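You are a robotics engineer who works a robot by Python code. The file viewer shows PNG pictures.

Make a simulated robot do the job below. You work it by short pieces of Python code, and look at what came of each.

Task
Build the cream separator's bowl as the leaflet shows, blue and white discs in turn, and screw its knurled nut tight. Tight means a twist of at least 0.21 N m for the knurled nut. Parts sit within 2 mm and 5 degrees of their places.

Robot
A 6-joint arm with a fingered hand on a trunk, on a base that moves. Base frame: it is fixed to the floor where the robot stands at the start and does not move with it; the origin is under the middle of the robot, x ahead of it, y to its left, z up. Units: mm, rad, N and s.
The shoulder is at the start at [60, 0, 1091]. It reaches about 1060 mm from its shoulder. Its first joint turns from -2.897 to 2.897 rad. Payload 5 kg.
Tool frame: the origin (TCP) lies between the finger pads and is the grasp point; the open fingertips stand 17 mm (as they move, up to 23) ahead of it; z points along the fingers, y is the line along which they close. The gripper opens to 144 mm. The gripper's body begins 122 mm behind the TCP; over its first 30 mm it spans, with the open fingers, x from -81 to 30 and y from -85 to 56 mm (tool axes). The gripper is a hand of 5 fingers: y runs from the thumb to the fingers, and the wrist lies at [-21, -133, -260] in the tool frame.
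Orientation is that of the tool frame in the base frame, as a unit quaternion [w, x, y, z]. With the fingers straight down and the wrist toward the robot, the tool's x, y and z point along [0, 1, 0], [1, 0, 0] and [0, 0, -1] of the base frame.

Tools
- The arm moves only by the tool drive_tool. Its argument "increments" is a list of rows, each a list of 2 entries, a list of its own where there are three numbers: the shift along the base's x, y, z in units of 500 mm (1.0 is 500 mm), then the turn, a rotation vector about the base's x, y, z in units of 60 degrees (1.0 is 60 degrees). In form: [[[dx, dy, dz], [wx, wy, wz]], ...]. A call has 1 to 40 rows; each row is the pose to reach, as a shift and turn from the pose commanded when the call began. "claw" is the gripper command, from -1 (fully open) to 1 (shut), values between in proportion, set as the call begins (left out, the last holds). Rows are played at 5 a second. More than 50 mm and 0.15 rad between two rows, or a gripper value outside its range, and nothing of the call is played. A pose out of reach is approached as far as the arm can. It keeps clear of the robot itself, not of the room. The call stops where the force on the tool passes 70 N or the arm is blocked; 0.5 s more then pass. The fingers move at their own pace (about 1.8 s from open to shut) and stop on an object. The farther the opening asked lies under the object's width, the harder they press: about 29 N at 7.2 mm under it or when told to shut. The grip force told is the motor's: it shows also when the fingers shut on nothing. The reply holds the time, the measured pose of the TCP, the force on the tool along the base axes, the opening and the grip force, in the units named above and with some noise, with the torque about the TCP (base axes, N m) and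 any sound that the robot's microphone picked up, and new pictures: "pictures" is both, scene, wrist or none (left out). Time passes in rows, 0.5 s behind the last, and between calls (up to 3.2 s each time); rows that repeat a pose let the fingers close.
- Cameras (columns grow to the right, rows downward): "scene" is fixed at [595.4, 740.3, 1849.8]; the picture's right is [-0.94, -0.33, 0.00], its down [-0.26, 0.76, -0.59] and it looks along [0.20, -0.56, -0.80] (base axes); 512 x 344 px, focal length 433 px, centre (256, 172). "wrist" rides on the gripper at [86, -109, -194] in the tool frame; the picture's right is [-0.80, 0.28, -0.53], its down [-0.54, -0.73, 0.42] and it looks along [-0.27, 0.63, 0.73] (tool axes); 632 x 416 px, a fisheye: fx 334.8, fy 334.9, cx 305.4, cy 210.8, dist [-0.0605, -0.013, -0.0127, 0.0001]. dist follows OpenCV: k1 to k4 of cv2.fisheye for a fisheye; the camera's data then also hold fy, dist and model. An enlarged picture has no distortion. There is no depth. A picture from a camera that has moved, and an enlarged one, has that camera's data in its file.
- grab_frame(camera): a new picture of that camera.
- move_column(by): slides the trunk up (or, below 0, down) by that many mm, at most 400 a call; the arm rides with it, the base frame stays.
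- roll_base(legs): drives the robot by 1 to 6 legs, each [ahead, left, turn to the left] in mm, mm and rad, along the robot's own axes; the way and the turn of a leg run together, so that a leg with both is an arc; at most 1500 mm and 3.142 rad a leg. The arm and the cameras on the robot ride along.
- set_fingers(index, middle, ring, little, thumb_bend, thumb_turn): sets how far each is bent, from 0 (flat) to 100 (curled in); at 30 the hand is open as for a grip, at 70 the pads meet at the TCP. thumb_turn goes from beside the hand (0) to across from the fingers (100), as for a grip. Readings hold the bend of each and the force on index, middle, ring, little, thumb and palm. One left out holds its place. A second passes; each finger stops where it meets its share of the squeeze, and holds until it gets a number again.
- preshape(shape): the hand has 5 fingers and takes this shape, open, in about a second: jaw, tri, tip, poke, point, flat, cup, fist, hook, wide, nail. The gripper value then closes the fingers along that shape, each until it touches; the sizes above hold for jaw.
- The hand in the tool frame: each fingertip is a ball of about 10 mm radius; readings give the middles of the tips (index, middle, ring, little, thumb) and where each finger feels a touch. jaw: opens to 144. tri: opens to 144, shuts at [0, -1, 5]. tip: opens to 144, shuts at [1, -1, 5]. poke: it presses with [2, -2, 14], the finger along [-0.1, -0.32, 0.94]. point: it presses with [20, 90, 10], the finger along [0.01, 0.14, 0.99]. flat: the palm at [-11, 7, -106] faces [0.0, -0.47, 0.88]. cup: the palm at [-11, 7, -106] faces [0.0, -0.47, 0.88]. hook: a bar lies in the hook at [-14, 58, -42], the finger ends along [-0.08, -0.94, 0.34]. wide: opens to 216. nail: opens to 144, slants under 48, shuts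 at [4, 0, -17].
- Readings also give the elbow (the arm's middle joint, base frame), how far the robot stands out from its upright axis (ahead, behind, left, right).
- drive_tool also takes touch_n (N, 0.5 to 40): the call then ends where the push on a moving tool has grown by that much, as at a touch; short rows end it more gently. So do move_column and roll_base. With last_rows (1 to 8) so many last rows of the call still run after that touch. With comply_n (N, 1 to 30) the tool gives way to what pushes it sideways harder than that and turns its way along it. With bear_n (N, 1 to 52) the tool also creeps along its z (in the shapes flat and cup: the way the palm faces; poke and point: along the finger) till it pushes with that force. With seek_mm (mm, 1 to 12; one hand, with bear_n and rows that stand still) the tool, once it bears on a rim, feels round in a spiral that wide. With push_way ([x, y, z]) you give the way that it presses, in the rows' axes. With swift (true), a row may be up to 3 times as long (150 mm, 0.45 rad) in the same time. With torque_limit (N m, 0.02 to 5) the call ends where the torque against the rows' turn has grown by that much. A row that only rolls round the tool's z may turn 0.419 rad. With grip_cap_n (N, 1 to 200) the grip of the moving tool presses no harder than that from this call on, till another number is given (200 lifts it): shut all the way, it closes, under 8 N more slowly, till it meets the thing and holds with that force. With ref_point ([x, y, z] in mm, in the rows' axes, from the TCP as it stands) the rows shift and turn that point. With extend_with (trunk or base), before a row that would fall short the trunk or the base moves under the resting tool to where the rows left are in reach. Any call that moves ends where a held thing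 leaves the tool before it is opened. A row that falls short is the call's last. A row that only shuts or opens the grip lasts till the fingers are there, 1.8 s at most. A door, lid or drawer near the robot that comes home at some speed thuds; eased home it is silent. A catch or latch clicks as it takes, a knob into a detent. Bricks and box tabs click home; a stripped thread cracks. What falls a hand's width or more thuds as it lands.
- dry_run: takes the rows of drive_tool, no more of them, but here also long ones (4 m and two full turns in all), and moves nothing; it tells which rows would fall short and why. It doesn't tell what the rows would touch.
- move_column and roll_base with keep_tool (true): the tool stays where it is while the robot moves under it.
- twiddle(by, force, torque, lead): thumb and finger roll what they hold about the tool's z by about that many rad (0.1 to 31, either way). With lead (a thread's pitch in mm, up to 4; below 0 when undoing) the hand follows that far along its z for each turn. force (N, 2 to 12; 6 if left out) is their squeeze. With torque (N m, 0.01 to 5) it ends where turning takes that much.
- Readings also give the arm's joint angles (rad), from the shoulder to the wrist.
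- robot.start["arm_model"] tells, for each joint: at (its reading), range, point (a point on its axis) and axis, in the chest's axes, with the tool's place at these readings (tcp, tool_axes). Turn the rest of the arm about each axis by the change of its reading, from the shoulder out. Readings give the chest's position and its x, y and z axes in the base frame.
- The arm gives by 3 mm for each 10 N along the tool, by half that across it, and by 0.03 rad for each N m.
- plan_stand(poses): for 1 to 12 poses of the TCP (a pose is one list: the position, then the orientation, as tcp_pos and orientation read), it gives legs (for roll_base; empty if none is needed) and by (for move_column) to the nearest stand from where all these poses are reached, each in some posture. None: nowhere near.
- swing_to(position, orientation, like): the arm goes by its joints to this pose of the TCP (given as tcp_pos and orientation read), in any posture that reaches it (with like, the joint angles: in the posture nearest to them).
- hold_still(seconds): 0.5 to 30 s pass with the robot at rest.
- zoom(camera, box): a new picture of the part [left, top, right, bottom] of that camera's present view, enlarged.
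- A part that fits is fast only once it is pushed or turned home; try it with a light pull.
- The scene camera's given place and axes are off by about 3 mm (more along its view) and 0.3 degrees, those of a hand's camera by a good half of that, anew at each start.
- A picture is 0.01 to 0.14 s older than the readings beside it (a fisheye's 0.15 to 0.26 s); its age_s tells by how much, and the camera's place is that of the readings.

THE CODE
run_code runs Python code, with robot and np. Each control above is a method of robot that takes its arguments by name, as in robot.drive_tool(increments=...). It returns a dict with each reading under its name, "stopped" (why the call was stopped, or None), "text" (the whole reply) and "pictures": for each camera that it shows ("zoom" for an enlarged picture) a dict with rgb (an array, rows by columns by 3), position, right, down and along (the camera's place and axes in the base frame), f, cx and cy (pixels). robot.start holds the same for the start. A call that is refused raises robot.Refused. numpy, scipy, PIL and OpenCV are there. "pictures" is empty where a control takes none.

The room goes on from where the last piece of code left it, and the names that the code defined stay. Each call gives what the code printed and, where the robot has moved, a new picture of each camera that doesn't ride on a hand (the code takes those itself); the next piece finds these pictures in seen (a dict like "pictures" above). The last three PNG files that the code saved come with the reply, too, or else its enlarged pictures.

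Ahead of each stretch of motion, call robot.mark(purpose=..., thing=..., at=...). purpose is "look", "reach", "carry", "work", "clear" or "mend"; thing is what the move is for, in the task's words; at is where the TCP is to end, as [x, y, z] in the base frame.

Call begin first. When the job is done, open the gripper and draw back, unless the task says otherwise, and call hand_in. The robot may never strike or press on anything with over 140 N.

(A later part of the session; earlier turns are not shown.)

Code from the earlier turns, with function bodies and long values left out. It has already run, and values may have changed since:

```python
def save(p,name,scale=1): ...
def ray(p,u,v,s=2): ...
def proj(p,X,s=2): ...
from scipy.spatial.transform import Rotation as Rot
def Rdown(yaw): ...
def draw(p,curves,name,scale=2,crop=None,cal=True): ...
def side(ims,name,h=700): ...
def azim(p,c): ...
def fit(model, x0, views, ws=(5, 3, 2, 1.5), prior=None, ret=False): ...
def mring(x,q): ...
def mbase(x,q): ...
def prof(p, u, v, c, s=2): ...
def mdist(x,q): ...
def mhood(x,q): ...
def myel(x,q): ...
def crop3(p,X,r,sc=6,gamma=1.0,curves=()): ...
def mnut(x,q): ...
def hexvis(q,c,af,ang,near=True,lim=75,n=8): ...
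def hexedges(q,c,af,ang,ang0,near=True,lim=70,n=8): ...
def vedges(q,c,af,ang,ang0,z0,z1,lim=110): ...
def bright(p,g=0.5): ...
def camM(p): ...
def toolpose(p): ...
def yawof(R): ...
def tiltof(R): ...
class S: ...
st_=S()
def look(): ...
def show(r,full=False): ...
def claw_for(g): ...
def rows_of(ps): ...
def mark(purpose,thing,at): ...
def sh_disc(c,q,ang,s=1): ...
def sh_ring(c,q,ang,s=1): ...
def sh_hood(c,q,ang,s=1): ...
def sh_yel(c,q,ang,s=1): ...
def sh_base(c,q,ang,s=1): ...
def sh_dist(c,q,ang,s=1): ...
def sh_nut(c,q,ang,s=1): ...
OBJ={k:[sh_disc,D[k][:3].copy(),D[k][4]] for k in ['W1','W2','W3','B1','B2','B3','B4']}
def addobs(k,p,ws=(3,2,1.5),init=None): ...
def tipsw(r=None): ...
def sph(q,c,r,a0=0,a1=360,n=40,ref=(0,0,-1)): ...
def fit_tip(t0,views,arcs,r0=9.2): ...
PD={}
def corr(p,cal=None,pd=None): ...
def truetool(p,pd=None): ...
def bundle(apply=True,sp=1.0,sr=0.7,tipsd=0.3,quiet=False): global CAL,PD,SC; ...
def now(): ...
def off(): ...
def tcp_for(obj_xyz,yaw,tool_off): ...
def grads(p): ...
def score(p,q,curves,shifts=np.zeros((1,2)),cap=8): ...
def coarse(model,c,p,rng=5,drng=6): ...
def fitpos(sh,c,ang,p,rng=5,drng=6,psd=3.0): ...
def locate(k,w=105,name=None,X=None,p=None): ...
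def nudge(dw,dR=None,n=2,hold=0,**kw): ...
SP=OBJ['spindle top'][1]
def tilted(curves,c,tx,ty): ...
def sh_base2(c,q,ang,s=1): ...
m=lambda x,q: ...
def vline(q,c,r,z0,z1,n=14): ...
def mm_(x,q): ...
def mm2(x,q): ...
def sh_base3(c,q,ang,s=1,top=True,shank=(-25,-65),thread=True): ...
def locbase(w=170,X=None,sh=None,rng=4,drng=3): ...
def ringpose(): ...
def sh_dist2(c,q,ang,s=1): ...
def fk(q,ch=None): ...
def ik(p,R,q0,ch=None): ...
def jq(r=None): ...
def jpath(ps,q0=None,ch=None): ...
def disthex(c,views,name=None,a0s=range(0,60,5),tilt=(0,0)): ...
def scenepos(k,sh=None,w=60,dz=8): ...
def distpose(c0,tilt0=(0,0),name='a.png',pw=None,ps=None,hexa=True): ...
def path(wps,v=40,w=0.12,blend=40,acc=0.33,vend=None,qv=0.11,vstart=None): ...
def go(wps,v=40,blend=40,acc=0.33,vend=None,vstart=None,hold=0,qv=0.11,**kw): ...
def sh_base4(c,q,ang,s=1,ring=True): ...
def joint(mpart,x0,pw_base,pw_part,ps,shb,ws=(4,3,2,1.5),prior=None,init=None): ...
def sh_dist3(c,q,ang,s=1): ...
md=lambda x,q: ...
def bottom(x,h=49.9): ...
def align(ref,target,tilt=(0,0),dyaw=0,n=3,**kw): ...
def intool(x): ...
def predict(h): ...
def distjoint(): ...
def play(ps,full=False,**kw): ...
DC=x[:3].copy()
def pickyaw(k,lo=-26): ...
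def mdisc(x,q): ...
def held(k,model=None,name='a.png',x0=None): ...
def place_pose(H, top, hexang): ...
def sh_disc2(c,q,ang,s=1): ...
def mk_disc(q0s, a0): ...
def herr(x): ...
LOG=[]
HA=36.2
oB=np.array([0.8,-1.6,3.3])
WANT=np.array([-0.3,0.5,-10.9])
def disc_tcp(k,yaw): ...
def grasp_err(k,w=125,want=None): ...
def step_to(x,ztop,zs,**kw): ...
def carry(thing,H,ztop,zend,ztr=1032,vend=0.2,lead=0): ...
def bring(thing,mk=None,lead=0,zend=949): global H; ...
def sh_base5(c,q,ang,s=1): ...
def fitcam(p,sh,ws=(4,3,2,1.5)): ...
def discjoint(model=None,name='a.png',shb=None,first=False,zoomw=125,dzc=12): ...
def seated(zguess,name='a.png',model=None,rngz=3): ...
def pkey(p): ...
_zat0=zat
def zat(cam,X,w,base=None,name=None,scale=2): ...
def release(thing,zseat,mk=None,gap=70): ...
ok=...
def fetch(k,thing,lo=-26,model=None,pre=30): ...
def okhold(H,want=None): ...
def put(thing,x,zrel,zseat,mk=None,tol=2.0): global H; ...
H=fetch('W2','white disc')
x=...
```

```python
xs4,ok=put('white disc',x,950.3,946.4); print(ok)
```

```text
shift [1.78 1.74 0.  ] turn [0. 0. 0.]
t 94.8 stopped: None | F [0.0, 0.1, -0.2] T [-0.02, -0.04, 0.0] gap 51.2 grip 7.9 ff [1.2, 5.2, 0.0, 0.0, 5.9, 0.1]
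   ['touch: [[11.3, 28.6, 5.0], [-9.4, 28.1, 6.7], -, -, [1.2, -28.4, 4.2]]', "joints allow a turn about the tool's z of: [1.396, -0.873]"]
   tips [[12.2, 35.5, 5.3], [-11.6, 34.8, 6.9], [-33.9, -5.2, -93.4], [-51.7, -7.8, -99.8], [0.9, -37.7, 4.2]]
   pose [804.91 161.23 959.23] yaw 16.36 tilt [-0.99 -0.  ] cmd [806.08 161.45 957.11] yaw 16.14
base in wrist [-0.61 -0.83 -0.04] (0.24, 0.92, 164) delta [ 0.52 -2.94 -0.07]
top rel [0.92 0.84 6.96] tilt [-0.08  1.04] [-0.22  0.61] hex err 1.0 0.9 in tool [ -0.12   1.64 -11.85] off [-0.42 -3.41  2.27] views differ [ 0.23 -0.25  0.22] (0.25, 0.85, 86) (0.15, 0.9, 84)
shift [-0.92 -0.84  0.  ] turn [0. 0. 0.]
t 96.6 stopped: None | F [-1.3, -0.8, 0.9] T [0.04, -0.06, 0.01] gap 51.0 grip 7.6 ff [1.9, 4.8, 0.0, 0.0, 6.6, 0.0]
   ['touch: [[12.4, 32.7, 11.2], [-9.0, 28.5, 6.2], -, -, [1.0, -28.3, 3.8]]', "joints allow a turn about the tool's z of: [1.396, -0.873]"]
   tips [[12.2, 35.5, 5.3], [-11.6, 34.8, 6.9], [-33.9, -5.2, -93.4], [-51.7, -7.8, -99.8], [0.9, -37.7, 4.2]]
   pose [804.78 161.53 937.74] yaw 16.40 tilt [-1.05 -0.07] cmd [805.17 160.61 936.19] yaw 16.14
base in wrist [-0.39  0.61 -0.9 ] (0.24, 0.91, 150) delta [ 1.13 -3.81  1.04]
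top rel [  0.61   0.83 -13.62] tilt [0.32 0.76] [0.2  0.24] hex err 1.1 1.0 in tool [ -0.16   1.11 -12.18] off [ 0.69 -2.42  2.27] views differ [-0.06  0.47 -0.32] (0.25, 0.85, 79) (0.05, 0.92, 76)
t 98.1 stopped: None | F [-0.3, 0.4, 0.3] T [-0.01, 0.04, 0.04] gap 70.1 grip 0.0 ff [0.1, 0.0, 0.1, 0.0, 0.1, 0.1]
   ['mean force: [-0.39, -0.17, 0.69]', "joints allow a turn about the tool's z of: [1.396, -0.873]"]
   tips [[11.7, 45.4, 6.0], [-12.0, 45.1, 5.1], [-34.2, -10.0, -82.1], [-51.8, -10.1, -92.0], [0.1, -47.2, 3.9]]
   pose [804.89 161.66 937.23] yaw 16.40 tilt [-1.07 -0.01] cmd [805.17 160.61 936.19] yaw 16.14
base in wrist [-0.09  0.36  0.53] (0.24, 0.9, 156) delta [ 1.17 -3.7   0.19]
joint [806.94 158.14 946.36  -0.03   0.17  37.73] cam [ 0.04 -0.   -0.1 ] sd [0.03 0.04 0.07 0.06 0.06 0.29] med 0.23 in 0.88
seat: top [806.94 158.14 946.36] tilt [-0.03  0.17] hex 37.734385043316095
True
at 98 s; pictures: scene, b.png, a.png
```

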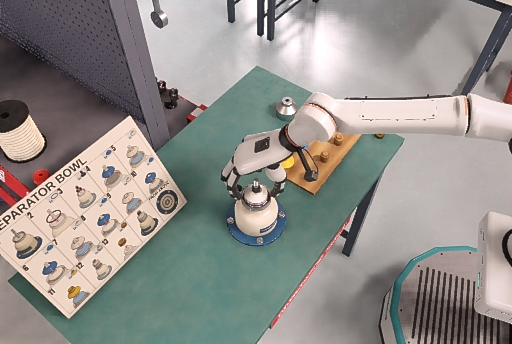

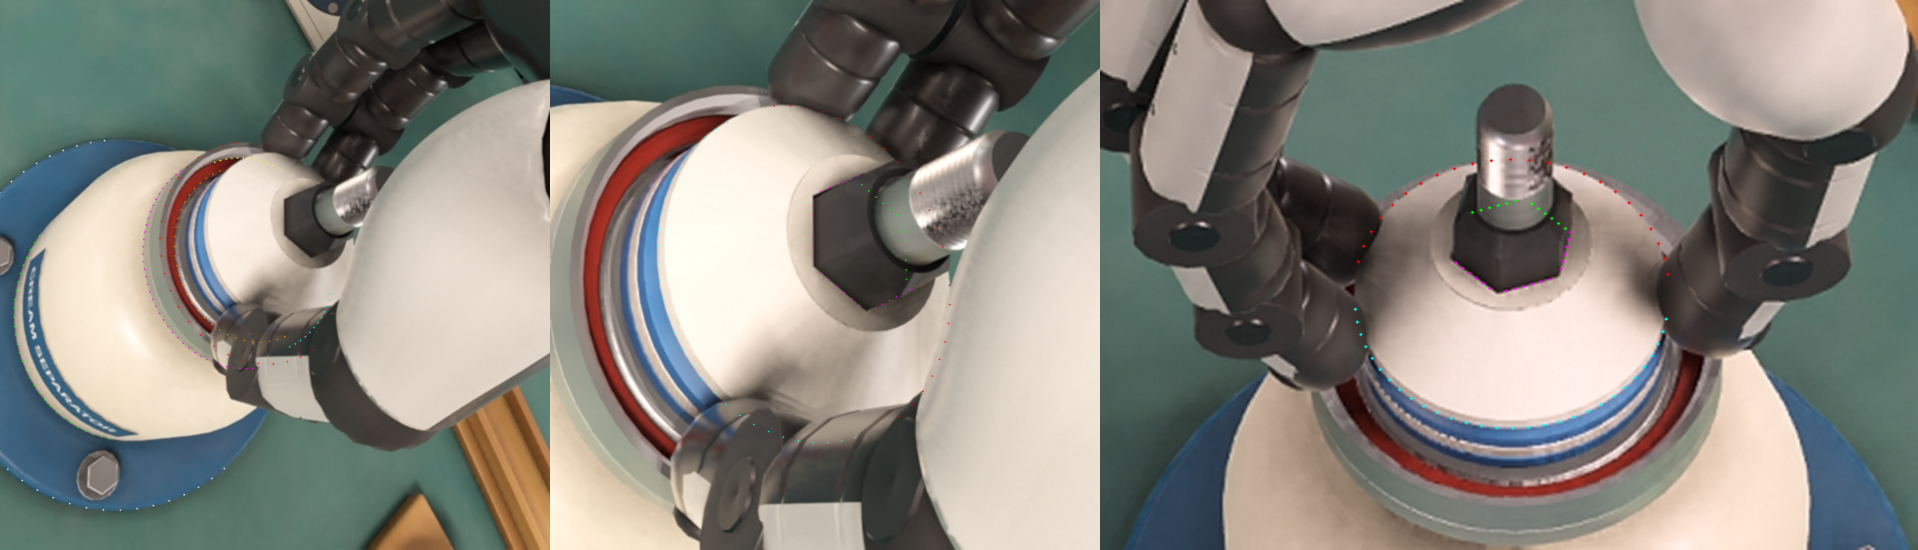

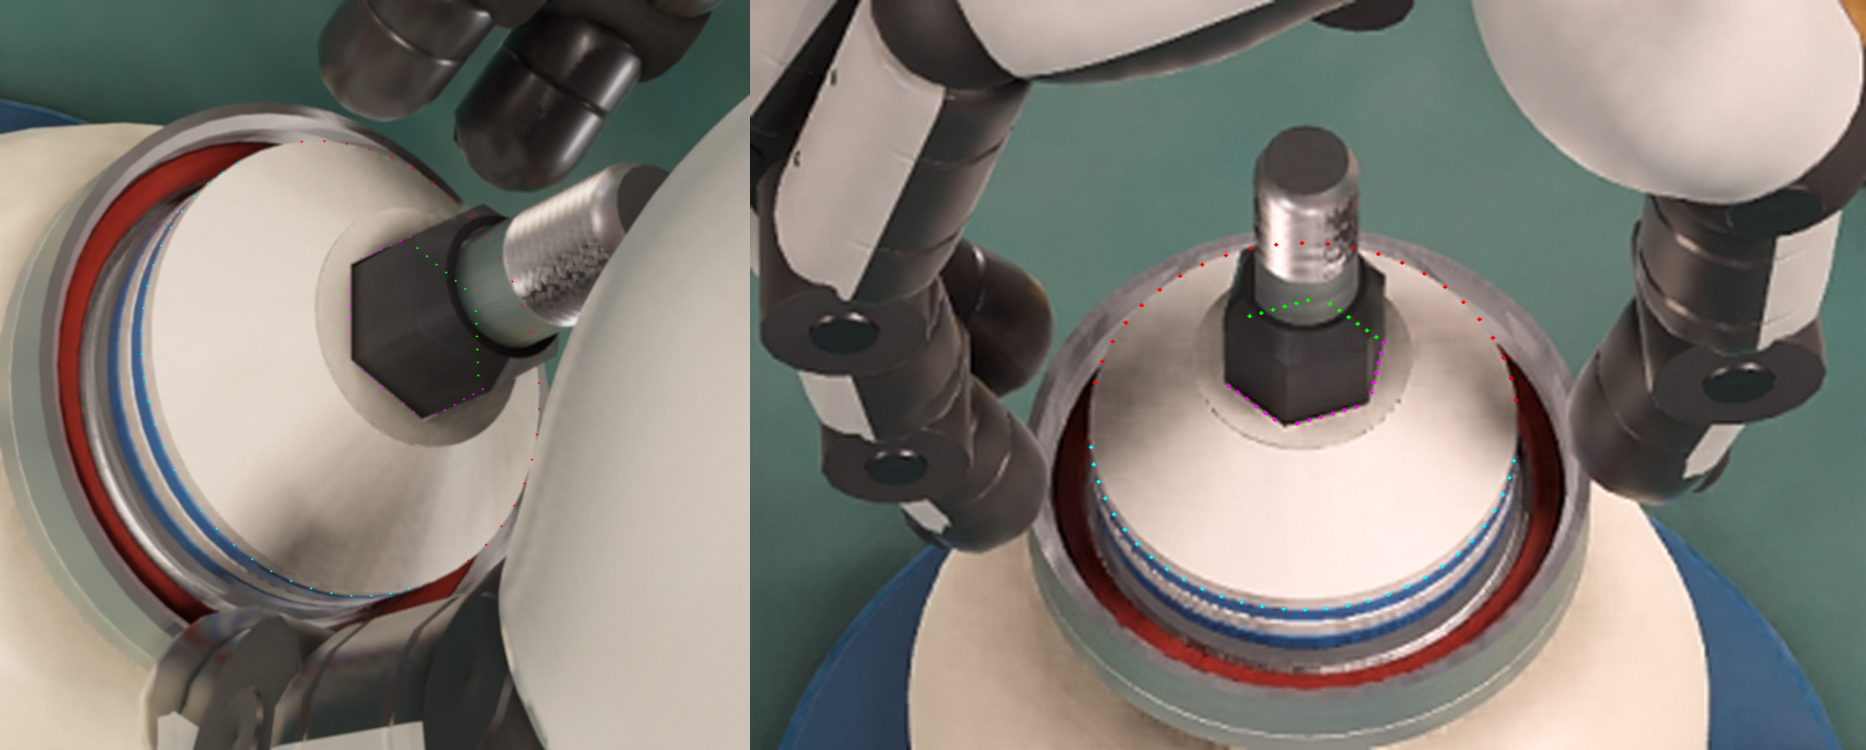

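```python
HA=36.4
H=fetch('B2','blue disc')
if okhold(H): x=bring('blue disc',zend=951)
```

```text
B2 yaw 22.047601977756585 [ 763.64 -130.43  828.6 ]
16 rows; q5 min 0.85
t 101.7 stopped: None | F [0.3, -0.4, -1.1] T [-0.03, 0.03, -0.01] gap 70.0 grip 0.0 ff [0.0, 0.0, 0.1, 0.1, 0.0, 0.0]
   ["joints allow a turn about the tool's z of: [0.524, -0.873]"]
   tips [[13.0, 44.8, 6.1], [-12.0, 45.1, 5.1], [-35.4, -10.4, -78.7], [-51.9, -11.8, -88.3], [0.1, -47.2, 3.9]]
   pose [ 762.3  -130.76  855.43] yaw 21.90 tilt [-0.01 -0.06] cmd [ 762.84 -128.83  855.3 ] yaw 22.05
locate B2 [ 2.14 -1.41 -1.75] (0.19, 0.99, 73)
top in tool [-0.61  3.25 18.71] move [  2.7    0.73 -29.58] off [-1.89 -2.33  2.88]
t 103.1 stopped: None | F [-0.2, 0.9, 0.5] T [-0.02, -0.01, 0.0] gap 70.0 grip 0.0 ff [0.0, 0.0, 0.0, 0.0, 0.0, 0.0]
   ["joints allow a turn about the tool's z of: [0.349, -1.047]"]
   tips [[13.0, 44.8, 6.1], [-12.0, 45.1, 5.1], [-35.4, -10.4, -78.7], [-51.9, -11.8, -88.3], [0.1, -47.2, 3.9]]
   pose [ 764.63 -129.31  828.76] yaw 21.89 tilt [ 0.04 -0.12] cmd [ 765.54 -128.09  825.72] yaw 22.05
locate B2 [-0.9   0.86  2.69] (0.2, 0.99, 72)
top in tool [  0.03   0.08 -10.66] move [-0.51  0.15 -0.22] off [-1.36 -2.47  3.1 ]
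t 105.2 stopped: None | F [-0.4, -0.4, 0.9] T [0.01, -0.02, 0.01] gap 48.3 grip 8.1 ff [5.6, 3.0, 0.0, 0.0, 8.3, 0.0]
   ['mean force: [-0.02, -0.08, 0.24]', 'touch: [[12.3, 25.3, 6.2], [-8.4, 25.6, 5.5], -, -, [0.4, -31.1, 3.9]]', "joints allow a turn about the tool's z of: [0.349, -1.047]"]
   tips [[12.1, 33.6, 5.9], [-12.3, 33.3, 5.1], [-34.2, -9.1, -89.4], [-51.8, -11.4, -97.4], [0.8, -39.1, 4.1]]
   pose [ 767.01 -128.63  827.5 ] yaw 21.89 tilt [ 0.07 -0.06] cmd [ 765.18 -127.99  825.57] yaw 22.05
held [ 765.38 -130.18  838.83   -0.34    0.37  -15.57] (0.24, 0.88, 85) in tool [  0.18  -1.19 -11.28]
t 108.8 stopped: None | F [-0.2, 0.0, -0.2] T [-0.01, 0.05, 0.03] gap 48.2 grip 8.0 ff [5.2, 3.1, 0.0, 0.1, 8.2, 0.1]
   ['touch: [[10.4, 24.4, 5.8], [-9.5, 25.3, 6.2], -, -, [0.2, -31.4, 4.5]]', "joints allow a turn about the tool's z of: [1.222, -0.873]"]
   tips [[12.1, 33.6, 5.9], [-12.3, 33.3, 5.1], [-36.0, -7.0, -92.7], [-53.6, -8.1, -100.5], [-0.8, -39.7, 4.7]]
   pose [809.84 160.61 992.05] yaw 14.08 tilt [ 0.27 -0.5 ] cmd [807.05 160.41 989.73] yaw 13.86
base in wrist [ 1.3  -0.22 -1.14] (0.2, 0.9, 178) delta [-0.7  -2.58  1.94]
top rel [ 1.27  0.11 40.25] tilt [-0.07  0.49] [0.04 0.04] hex err 0.7 0.9 in tool [ -0.42  -1.07 -11.03] off [ 1.6  -1.83  3.76] views differ [-0.49  0.55 -0.5 ] (0.23, 0.88, 85) (0.06, 0.99, 81)
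at 109 s; pictures: scene, b.png, a.png
```

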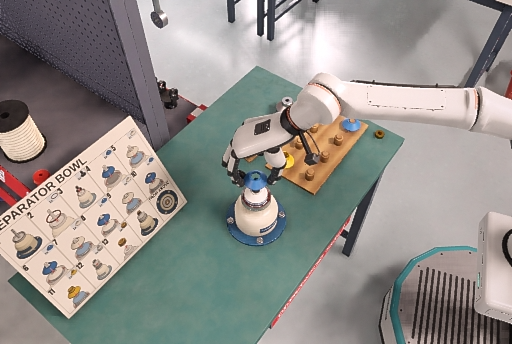

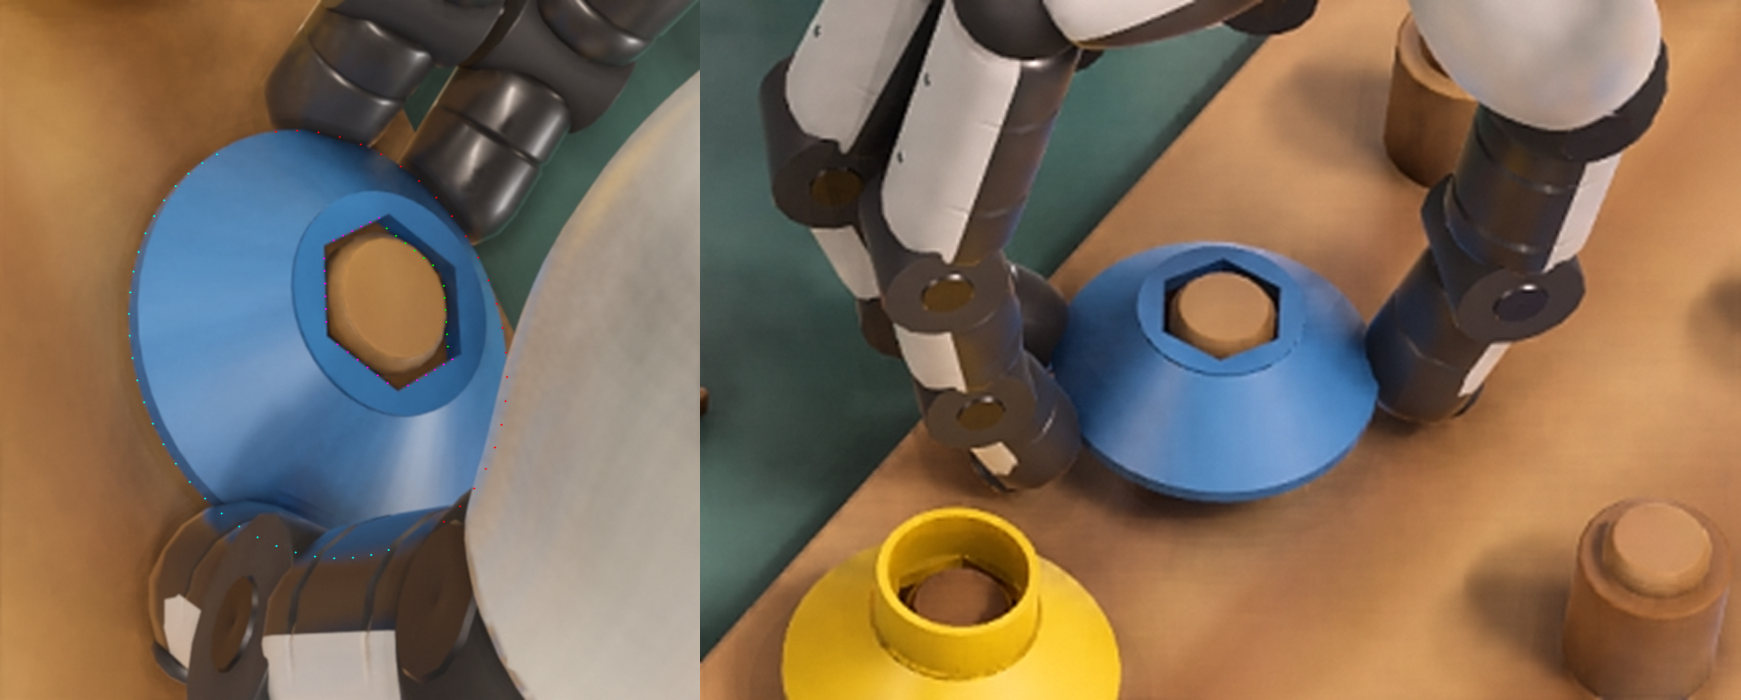

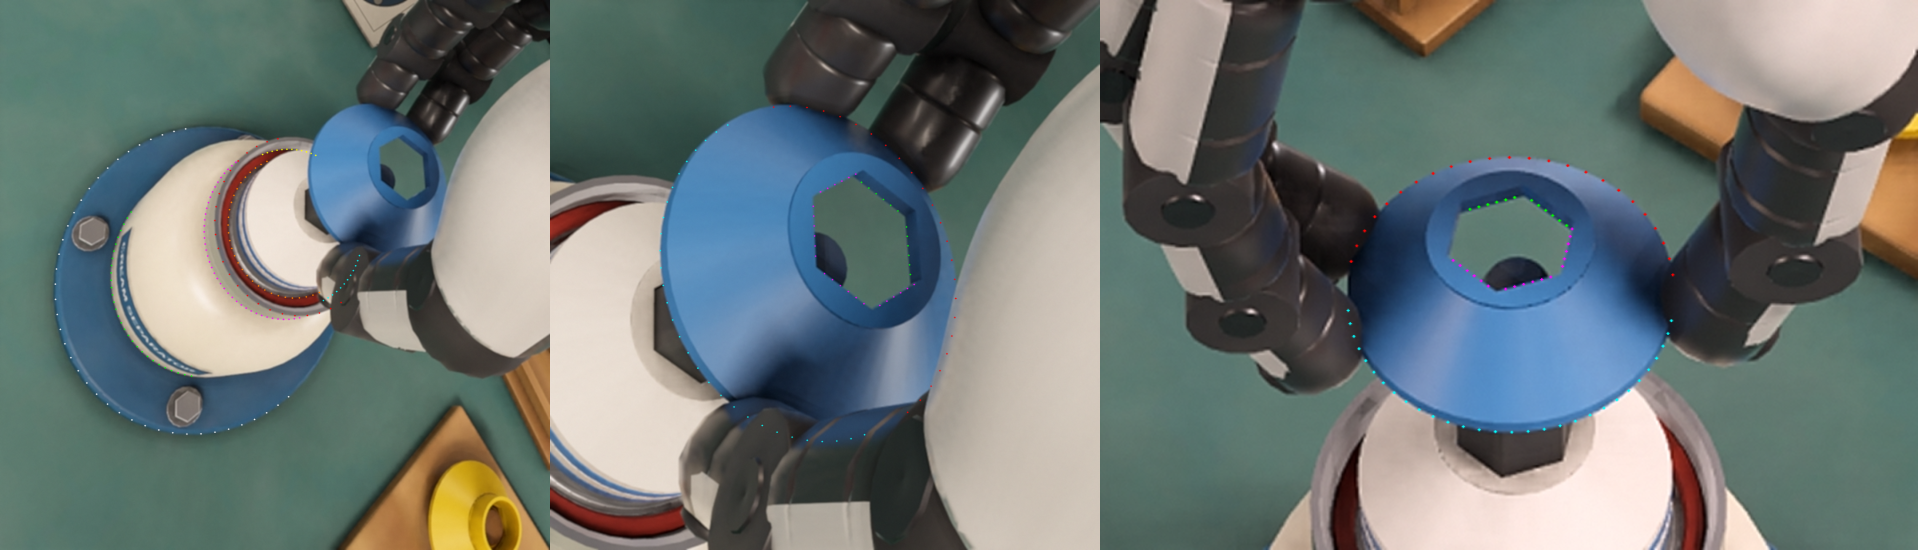

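```python
xs5,ok=put('blue disc',x,951.0,949.9); print(ok)
```

```text
shift [-1.27 -0.11  0.  ] turn [0. 0. 0.]
t 110.1 stopped: None | F [0.6, 0.3, -0.3] T [0.06, 0.02, -0.02] gap 47.8 grip 7.8 ff [5.1, 2.9, 0.0, 0.0, 8.0, 0.1]
   ['touch: [[12.3, 24.2, 5.6], [-9.4, 25.2, 5.9], -, -, [0.5, -31.9, 4.2]]', "joints allow a turn about the tool's z of: [1.222, -0.873]"]
   tips [[12.1, 33.6, 5.9], [-11.7, 32.1, 5.9], [-36.0, -7.0, -92.7], [-53.6, -8.1, -100.5], [-0.2, -40.4, 4.0]]
   pose [806.49 158.83 955.43] yaw 14.02 tilt [ 0.22 -0.47] cmd [805.78 160.3  954.98] yaw 13.86
base in wrist [-1.91  0.11 -1.69] (0.23, 0.95, 162) delta [ 0.71 -2.14  3.13]
top rel [-1.12 -0.99  4.13] tilt [0.31 0.52] [ 0.15 -0.37] hex err 0.9 -0.1 in tool [ -0.45  -0.94 -10.61] off [ 0.33 -2.83  2.81] views differ [-1.09  0.78 -0.77] (0.22, 0.81, 79) (0.1, 0.93, 76)
shift [1.12 0.99 0.  ] turn [0. 0. 0.]
t 111.6 stopped: None | F [0.0, -0.5, 0.1] T [-0.01, 0.04, -0.03] gap 47.7 grip 8.3 ff [5.1, 2.9, 0.1, 0.0, 7.8, 0.0]
   ['touch: [[11.9, 24.2, 5.7], [-8.7, 25.0, 6.7], -, -, [0.8, -31.4, 3.8]]', "joints allow a turn about the tool's z of: [1.396, -1.047]"]
   tips [[12.1, 33.6, 5.9], [-11.7, 32.1, 5.9], [-36.3, -5.9, -93.6], [-51.1, -8.3, -99.7], [-0.2, -40.4, 4.0]]
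   pose [806.75 160.49 938.28] yaw 14.05 tilt [ 0.22 -0.54] cmd [806.91 161.29 937.59] yaw 13.86
base in wrist [-1.32  0.2  -1.05] (0.24, 0.91, 145) delta [ 0.94 -1.55  3.4 ]
top rel [ -0.47   1.26 -12.26] tilt [ 0.25 -0.06] [ 0.29 -0.41] hex err 0.4 0.5 in tool [ -0.24  -1.25 -10.87] off [ 0.24 -1.71  3.55] views differ [-0.55  0.65 -0.55] (0.19, 0.88, 77) (0.23, 0.96, 71)
t 113.2 stopped: None | F [0.6, -0.2, -0.3] T [0.01, -0.04, 0.01] gap 70.0 grip 0.1 ff [0.1, 0.1, 0.0, 0.0, 0.0, 0.1]
   ['mean force: [0.11, 0.13, 0.01]', "joints allow a turn about the tool's z of: [1.396, -1.047]"]
   tips [[12.4, 45.2, 6.1], [-12.0, 44.2, 5.9], [-35.5, -10.3, -79.4], [-51.8, -10.8, -89.2], [-0.4, -47.0, 3.8]]
   pose [806.73 160.33 938.66] yaw 14.04 tilt [ 0.22 -0.57] cmd [806.91 161.29 937.59] yaw 13.86
base in wrist [-0.78  1.09  1.92] (0.26, 0.89, 152) delta [ 1.18 -2.    0.93]
joint [806.34 158.08 949.76   0.03   0.36  37.13] cam [-0.03 -0.03  0.  ] sd [0.03 0.04 0.08 0.07 0.08 0.32] med 0.24 in 0.89
seat: top [806.34 158.08 949.76] tilt [0.03 0.36] hex 37.13345772268404
True
at 113 s; pictures: scene, b.png, a.png
```

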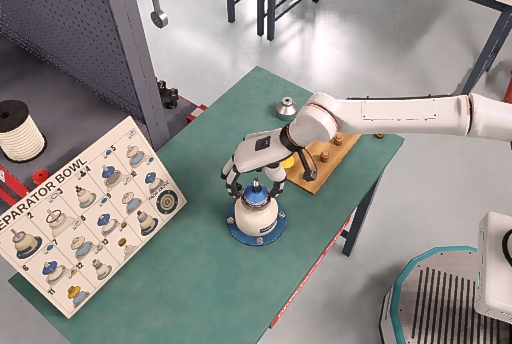

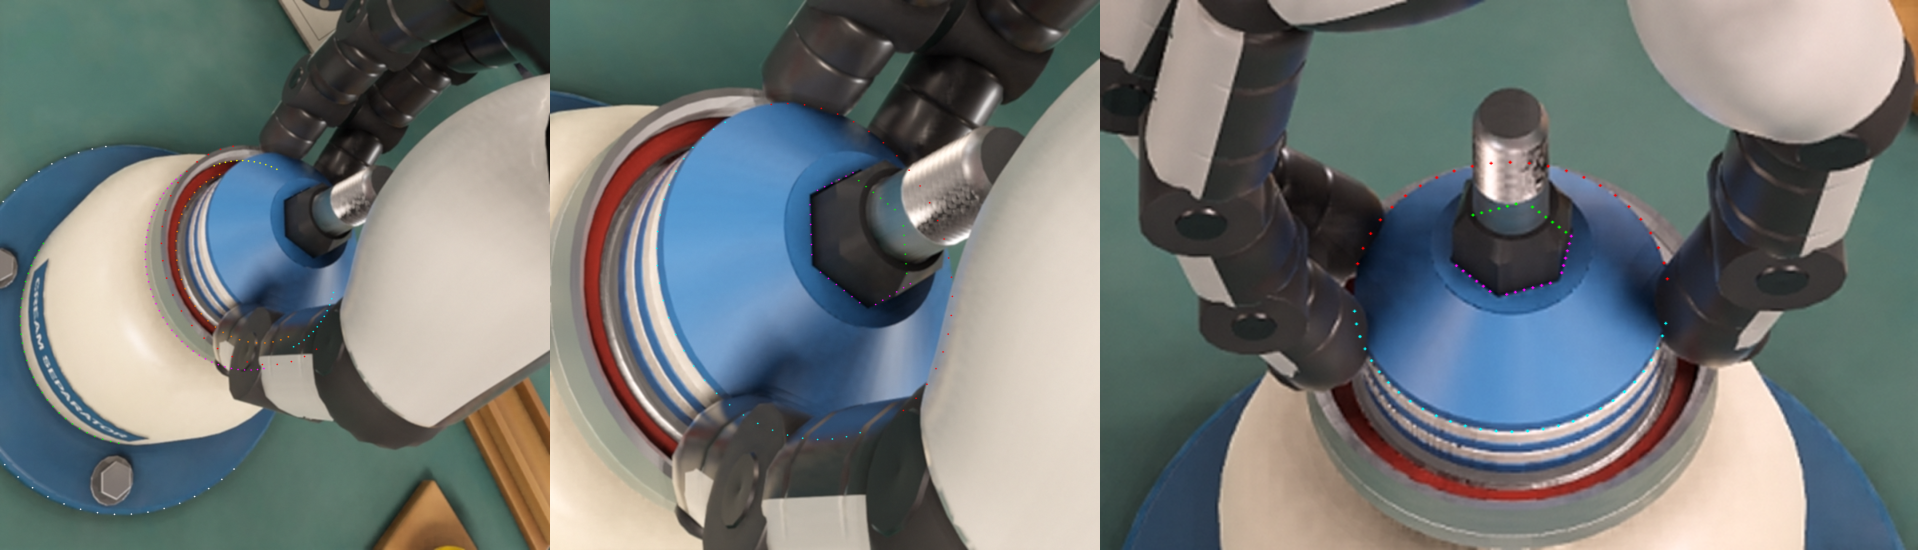

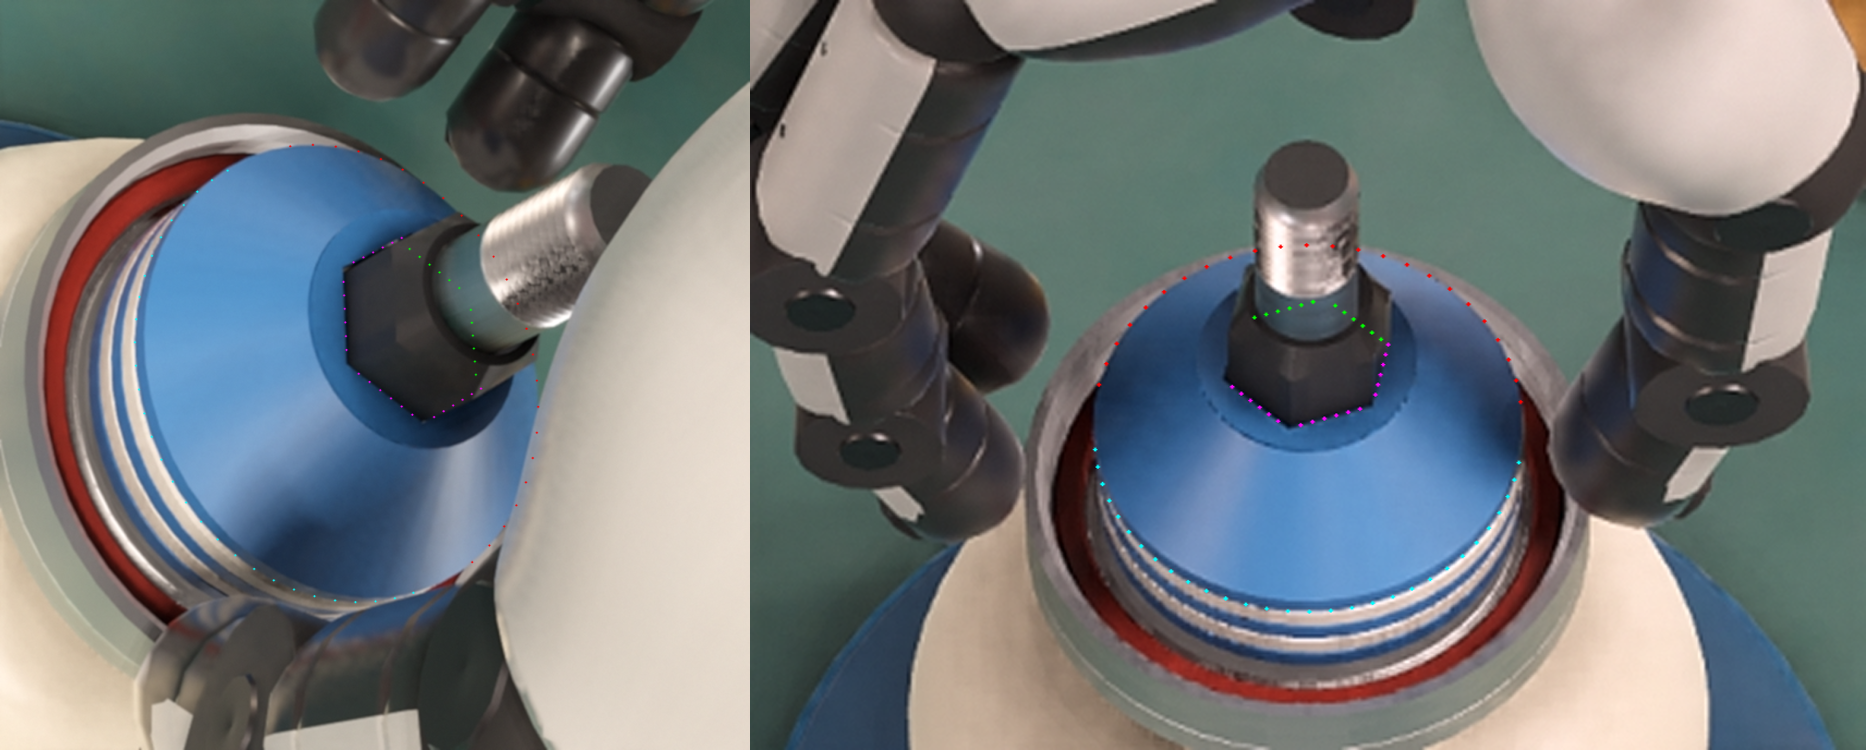

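```python
oB=np.array([-0.7,-2.2,3.0])
H=fetch('W3','white disc')
if okhold(H): x=bring('white disc',zend=954)
```

```text
W3 yaw 11.849527012492437 [ 714.43 -290.81  828.6 ]
20 rows; q5 min 0.84
t 117.9 stopped: None | F [-0.1, 0.6, 0.6] T [0.0, 0.03, -0.01] gap 70.0 grip 0.1 ff [0.0, 0.0, 0.1, 0.0, 0.0, 0.0]
   ["joints allow a turn about the tool's z of: [0.524, -0.873]"]
   tips [[12.4, 45.2, 6.1], [-12.0, 44.2, 5.9], [-35.9, -9.8, -78.6], [-50.9, -10.1, -86.6], [0.3, -45.2, 4.2]]
   pose [ 713.27 -290.41  858.97] yaw 12.00 tilt [-0.17  0.1 ] cmd [ 715.13 -288.61  855.6 ] yaw 11.85
locate W3 [ 1.49 -0.27  1.  ] (0.24, 0.94, 71)
top in tool [ 0.48  2.59 19.46] move [  1.83   1.11 -30.37] off [-2.55 -3.34  3.37]
t 119.3 stopped: None | F [0.1, -0.1, 0.7] T [-0.05, -0.04, -0.01] gap 70.0 grip 0.1 ff [0.0, 0.9, 0.1, 0.1, 0.1, 0.0]
   ['touch: [-, [-7.6, 42.9, 16.8], -, -, -]', "joints allow a turn about the tool's z of: [0.524, -0.873]"]
   tips [[12.4, 45.2, 6.1], [-12.0, 44.2, 5.9], [-35.9, -9.8, -78.6], [-50.9, -10.1, -86.6], [0.3, -45.2, 4.2]]
   pose [ 717.07 -287.18  826.37] yaw 12.04 tilt [0.02 0.14] cmd [ 716.95 -287.5   825.23] yaw 11.85
locate W3 [ 0.49  0.45 -2.48] (0.18, 0.95, 66)
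top in tool [ -1.6   -1.29 -10.65] move [-1.48 -1.64 -0.24] off [-1.07 -1.66  3.61]
t 120.7 stopped: None | F [1.0, -0.7, 0.1] T [0.02, 0.01, -0.03] gap 51.1 grip 7.8 ff [3.5, 3.3, 0.1, 0.0, 6.8, 0.0]
   ['mean force: [-0.15, 0.11, 1.04]', 'touch: [[10.9, 28.1, 7.2], [-9.5, 26.8, 6.2], -, -, [1.0, -29.9, 5.1]]', "joints allow a turn about the tool's z of: [0.524, -0.873]"]
   tips [[12.0, 34.9, 5.7], [-12.4, 34.5, 6.3], [-34.4, -10.6, -82.4], [-51.0, -10.9, -91.5], [-0.3, -37.8, 4.9]]
   pose [ 716.99 -287.95  827.86] yaw 12.00 tilt [-0.05  0.09] cmd [ 715.91 -288.65  825.06] yaw 11.85
held [ 715.66 -290.4   842.18   -1.2    -0.09   33.69] (0.26, 0.82, 84) in tool [ -0.44  -0.26 -11.84]
t 125.8 stopped: None | F [-0.4, -0.2, 0.8] T [0.01, 0.0, 0.04] gap 49.4 grip 7.8 ff [3.7, 4.0, 0.1, 0.0, 8.1, 0.1]
   ['touch: [[10.1, 27.7, 6.0], [-10.1, 26.7, 5.8], -, -, [1.0, -29.9, 4.5]]', "joints allow a turn about the tool's z of: [1.222, -0.698]"]
   tips [[13.0, 33.9, 5.7], [-12.8, 33.2, 5.5], [-36.3, -5.9, -91.6], [-51.7, -7.0, -99.5], [-0.3, -37.8, 4.9]]
   pose [805.   162.39 991.29] yaw 14.70 tilt [1.15 0.51] cmd [805.77 160.96 989.17] yaw 14.71
base in wrist [-0.37 -0.02  1.14] (0.24, 0.93, 177) delta [ 0.97 -2.78 -0.34]
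top rel [-0.19  0.32 37.88] tilt [1.34 0.78] [0.68 0.39] hex err -0.5 -0.5 in tool [ -0.95   0.31 -10.99] off [-0.25 -1.82  2.  ] views differ [-0.45 -0.48  0.22] (0.26, 0.89, 81) (0.19, 0.94, 85)
at 126 s; pictures: scene, b.png, a.png
```

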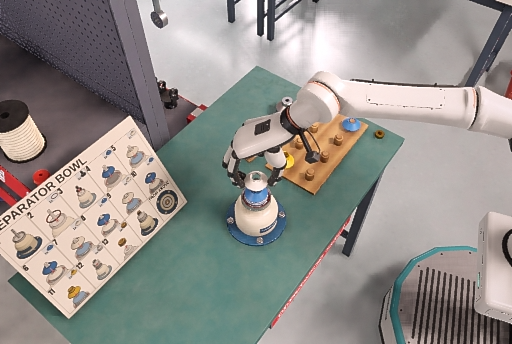

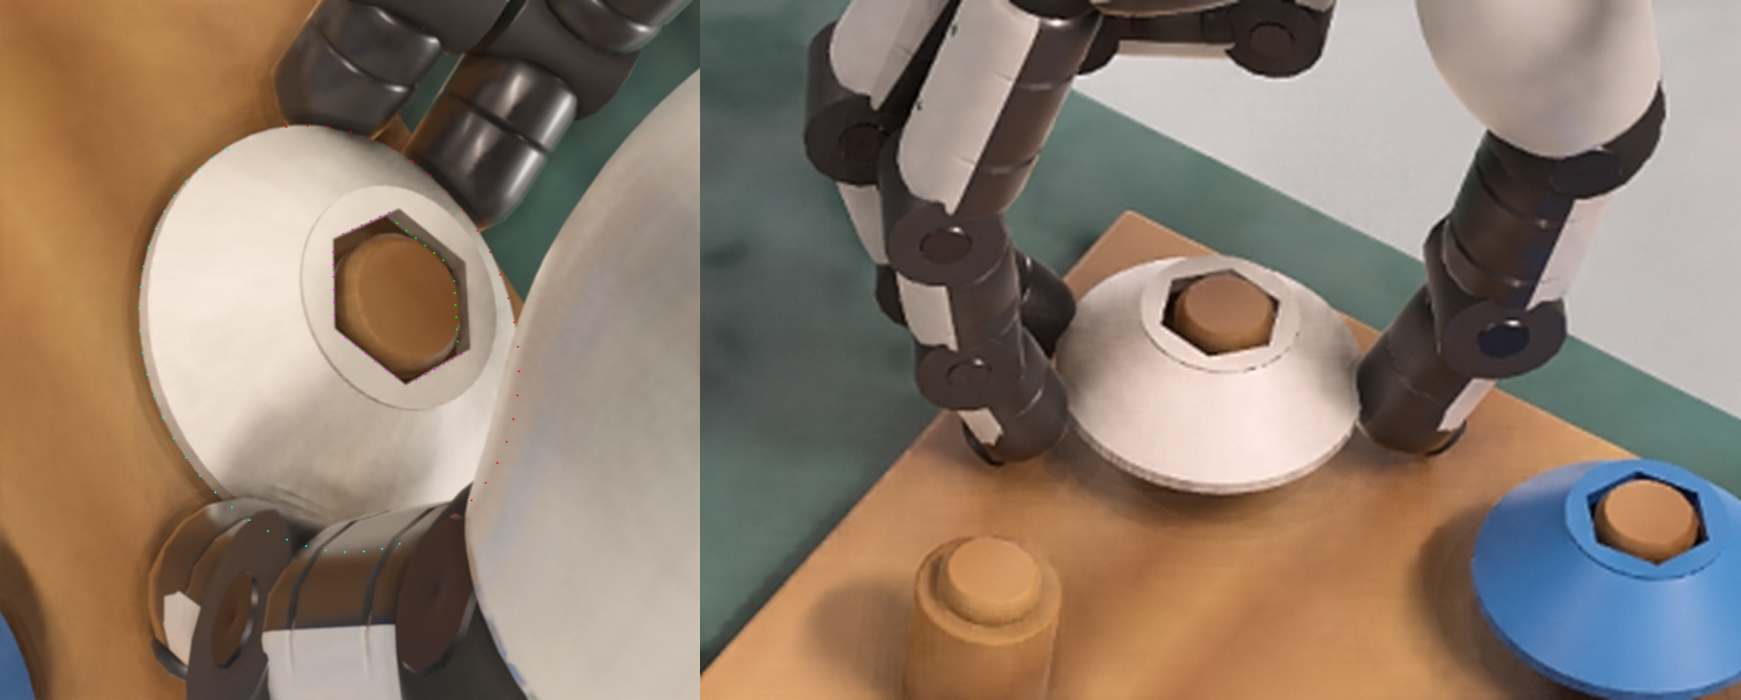

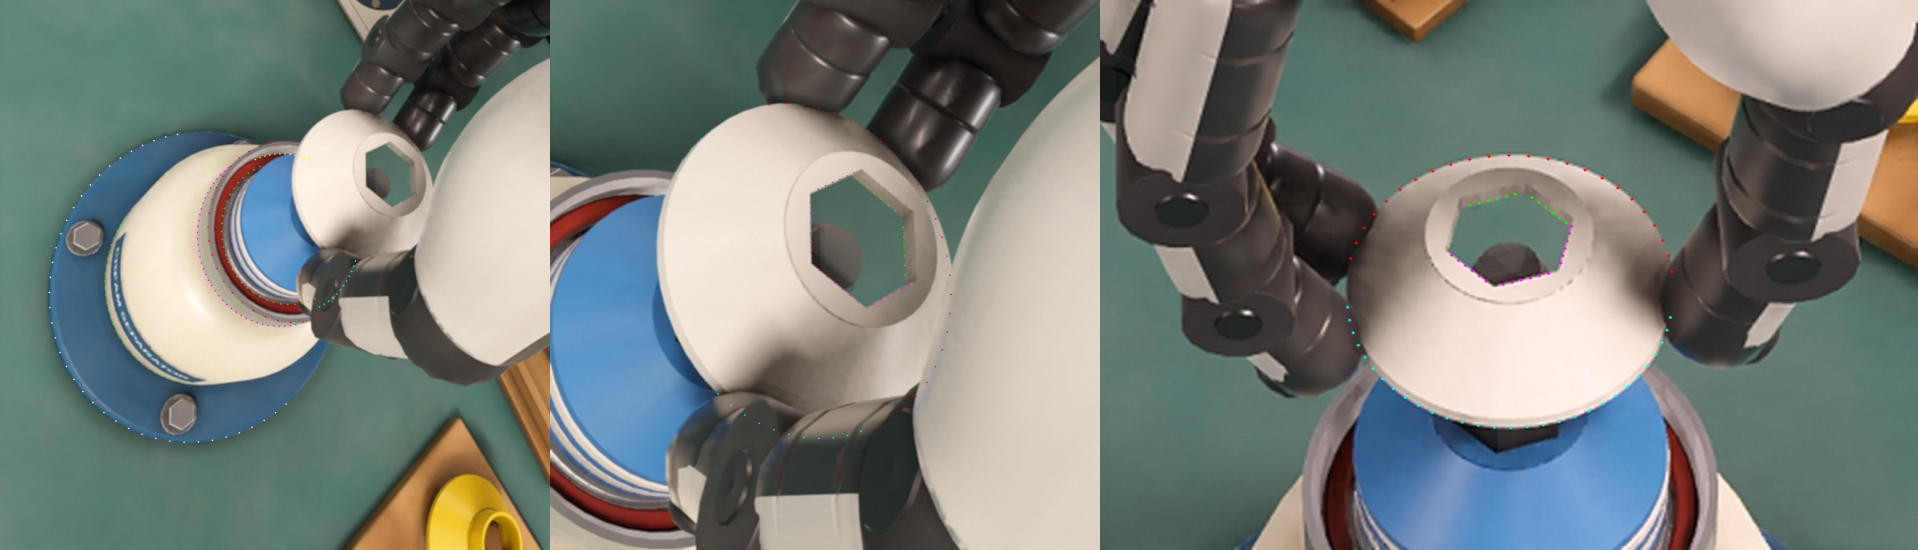

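```python
xs6,ok=put('white disc',x,954.3,953.25); print(ok)
```

```text
shift [ 0.3  -0.52 -0.02] turn [-1.01 -0.59  0.  ]
t 127.3 stopped: None | F [0.6, 0.4, 0.4] T [-0.01, -0.02, -0.01] gap 49.4 grip 7.8 ff [3.7, 4.0, 0.0, 0.1, 8.1, 0.0]
   ['touch: [[9.7, 27.1, 6.0], [-9.4, 27.5, 5.6], -, -, [0.3, -30.2, 3.9]]', "joints allow a turn about the tool's z of: [1.222, -0.873]"]
   tips [[13.0, 33.9, 5.7], [-12.8, 33.2, 5.5], [-36.3, -5.9, -91.6], [-51.7, -7.0, -99.5], [-0.3, -37.8, 4.9]]
   pose [804.86 160.43 959.84] yaw 14.81 tilt [0.12 0.38] cmd [806.07 160.44 956.77] yaw 14.71
base in wrist [ 0.26 -0.46 -0.09] (0.24, 0.91, 162) delta [ 0.26 -2.8  -0.03]
top rel [-1.07 -1.09  6.45] tilt [0.5  0.63] [-0.38  0.16] hex err 0.2 -0.3 in tool [ -1.01   0.31 -10.99] off [-1.43 -2.86  2.96] views differ [-0.48 -0.05 -0.08] (0.24, 0.89, 75) (0.21, 0.92, 83)
shift [1.07 1.09 0.  ] turn [0. 0. 0.]
t 129.4 stopped: stopped in row 6: the force on the tool changed by as much as was asked; the commanded pose now lies on the row's line, as far along as the tool got | F [-2.1, -1.5, 17.1] T [0.05, 0.27, 0.0] gap 45.6 grip 4.9 ff [0.0, 0.0, 0.0, 0.0, 0.0, 0.0]
   ["joints allow a turn about the tool's z of: [1.396, -0.873]", "stopped in row 6: the force on the tool changed by as much as was asked; the commanded pose now lies on the row's line, as far along as the tool got"]
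   tips [[12.0, 29.6, 5.5], [-12.1, 28.7, 3.9], [-35.9, -6.3, -92.7], [-54.0, -7.4, -100.5], [-0.3, -30.8, 3.0]]
   pose [807.82 160.36 949.82] yaw 14.65 tilt [ 0.3 -0. ] cmd [807.15 161.53 946.59] yaw 14.71
base in wrist [-0.43  0.97  0.37] (0.22, 0.92, 154) delta [ 0.22 -3.82 -0.48]
top rel [-3.43 -0.65 -5.71] tilt [2.89 1.1 ] [3.78 0.58] hex err -1.7 -2.2 in tool [ -0.08  -0.89 -10.8 ] off [-3.38 -4.06  1.17] views differ [-4.27  0.93 -1.59] (0.42, 0.72, 39) (0.45, 0.76, 46)
stuck high
False
at 130 s; pictures: scene, b.png
```

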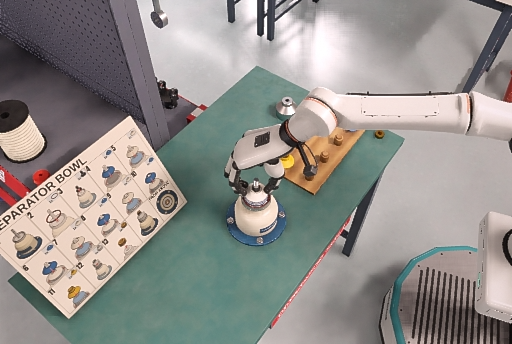

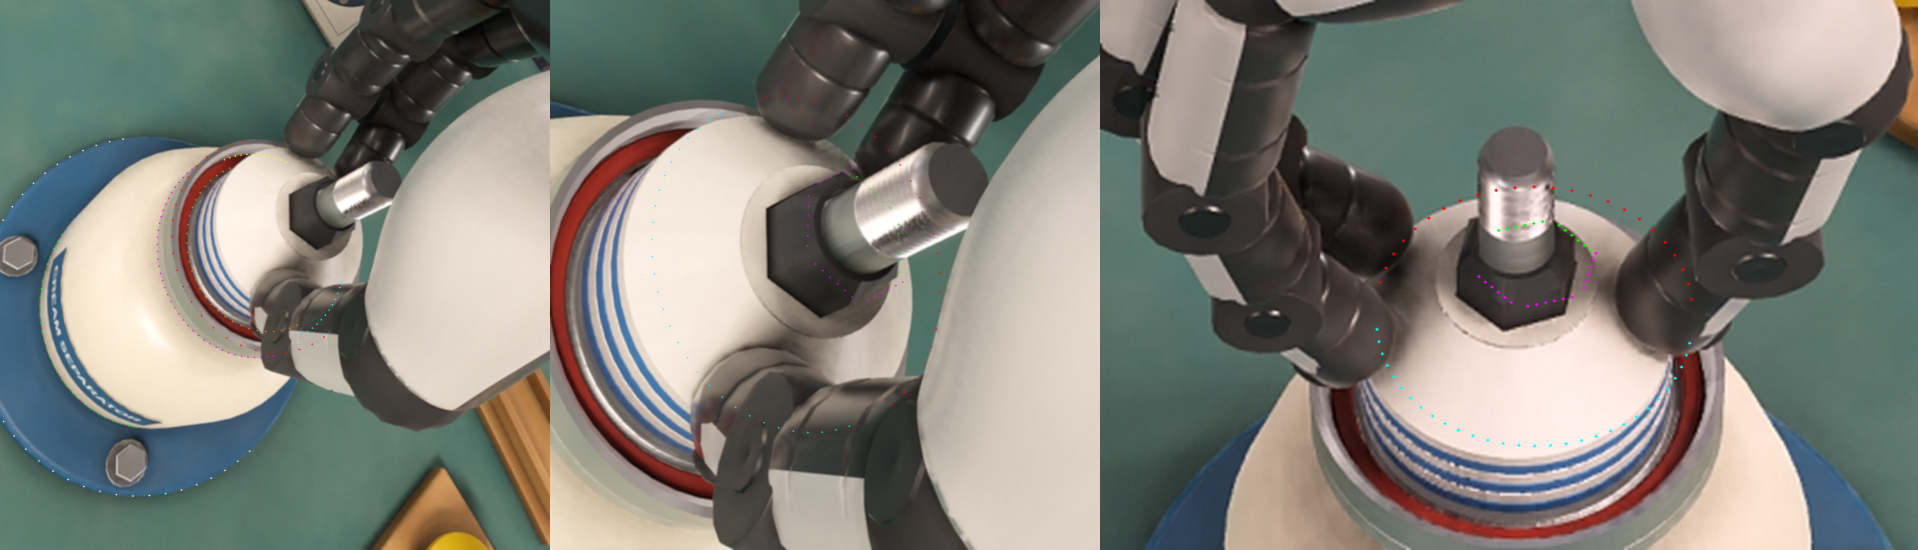

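```python
st_.delta=np.array([0.3,-3.5,0]); look()
xs6,ok=release('white disc',953.25); print(ok)
```

```text
t 132.8 stopped: None | F [-0.2, 0.0, -0.4] T [0.01, 0.03, -0.03] gap 68.7 grip 0.0 ff [0.0, 0.0, 0.1, 0.1, 0.0, 0.0]
   ['mean force: [0.18, -0.17, 1.74]', "joints allow a turn about the tool's z of: [1.222, -0.873]"]
   tips [[11.5, 45.4, 5.7], [-12.4, 45.4, 5.6], [-35.2, -9.7, -78.8], [-51.0, -10.5, -88.1], [0.1, -46.0, 3.8]]
   pose [807.87 159.54 954.91] yaw 14.56 tilt [0.17 0.1 ] cmd [807.15 161.53 946.59] yaw 14.71
base in wrist [-0.03 -1.57 -0.19] (0.26, 0.89, 157) delta [ 0.33 -1.93  0.19]
joint [806.68 158.41 952.92  -0.01   0.07  38.18] cam [ 0.1   0.03 -0.39] sd [0.03 0.04 0.08 0.06 0.06 0.34] med 0.25 in 0.90
seat: top [806.68 158.41 952.92] tilt [-0.01  0.07] hex 38.17727154077335
True
at 133 s; pictures: scene, a.png
```

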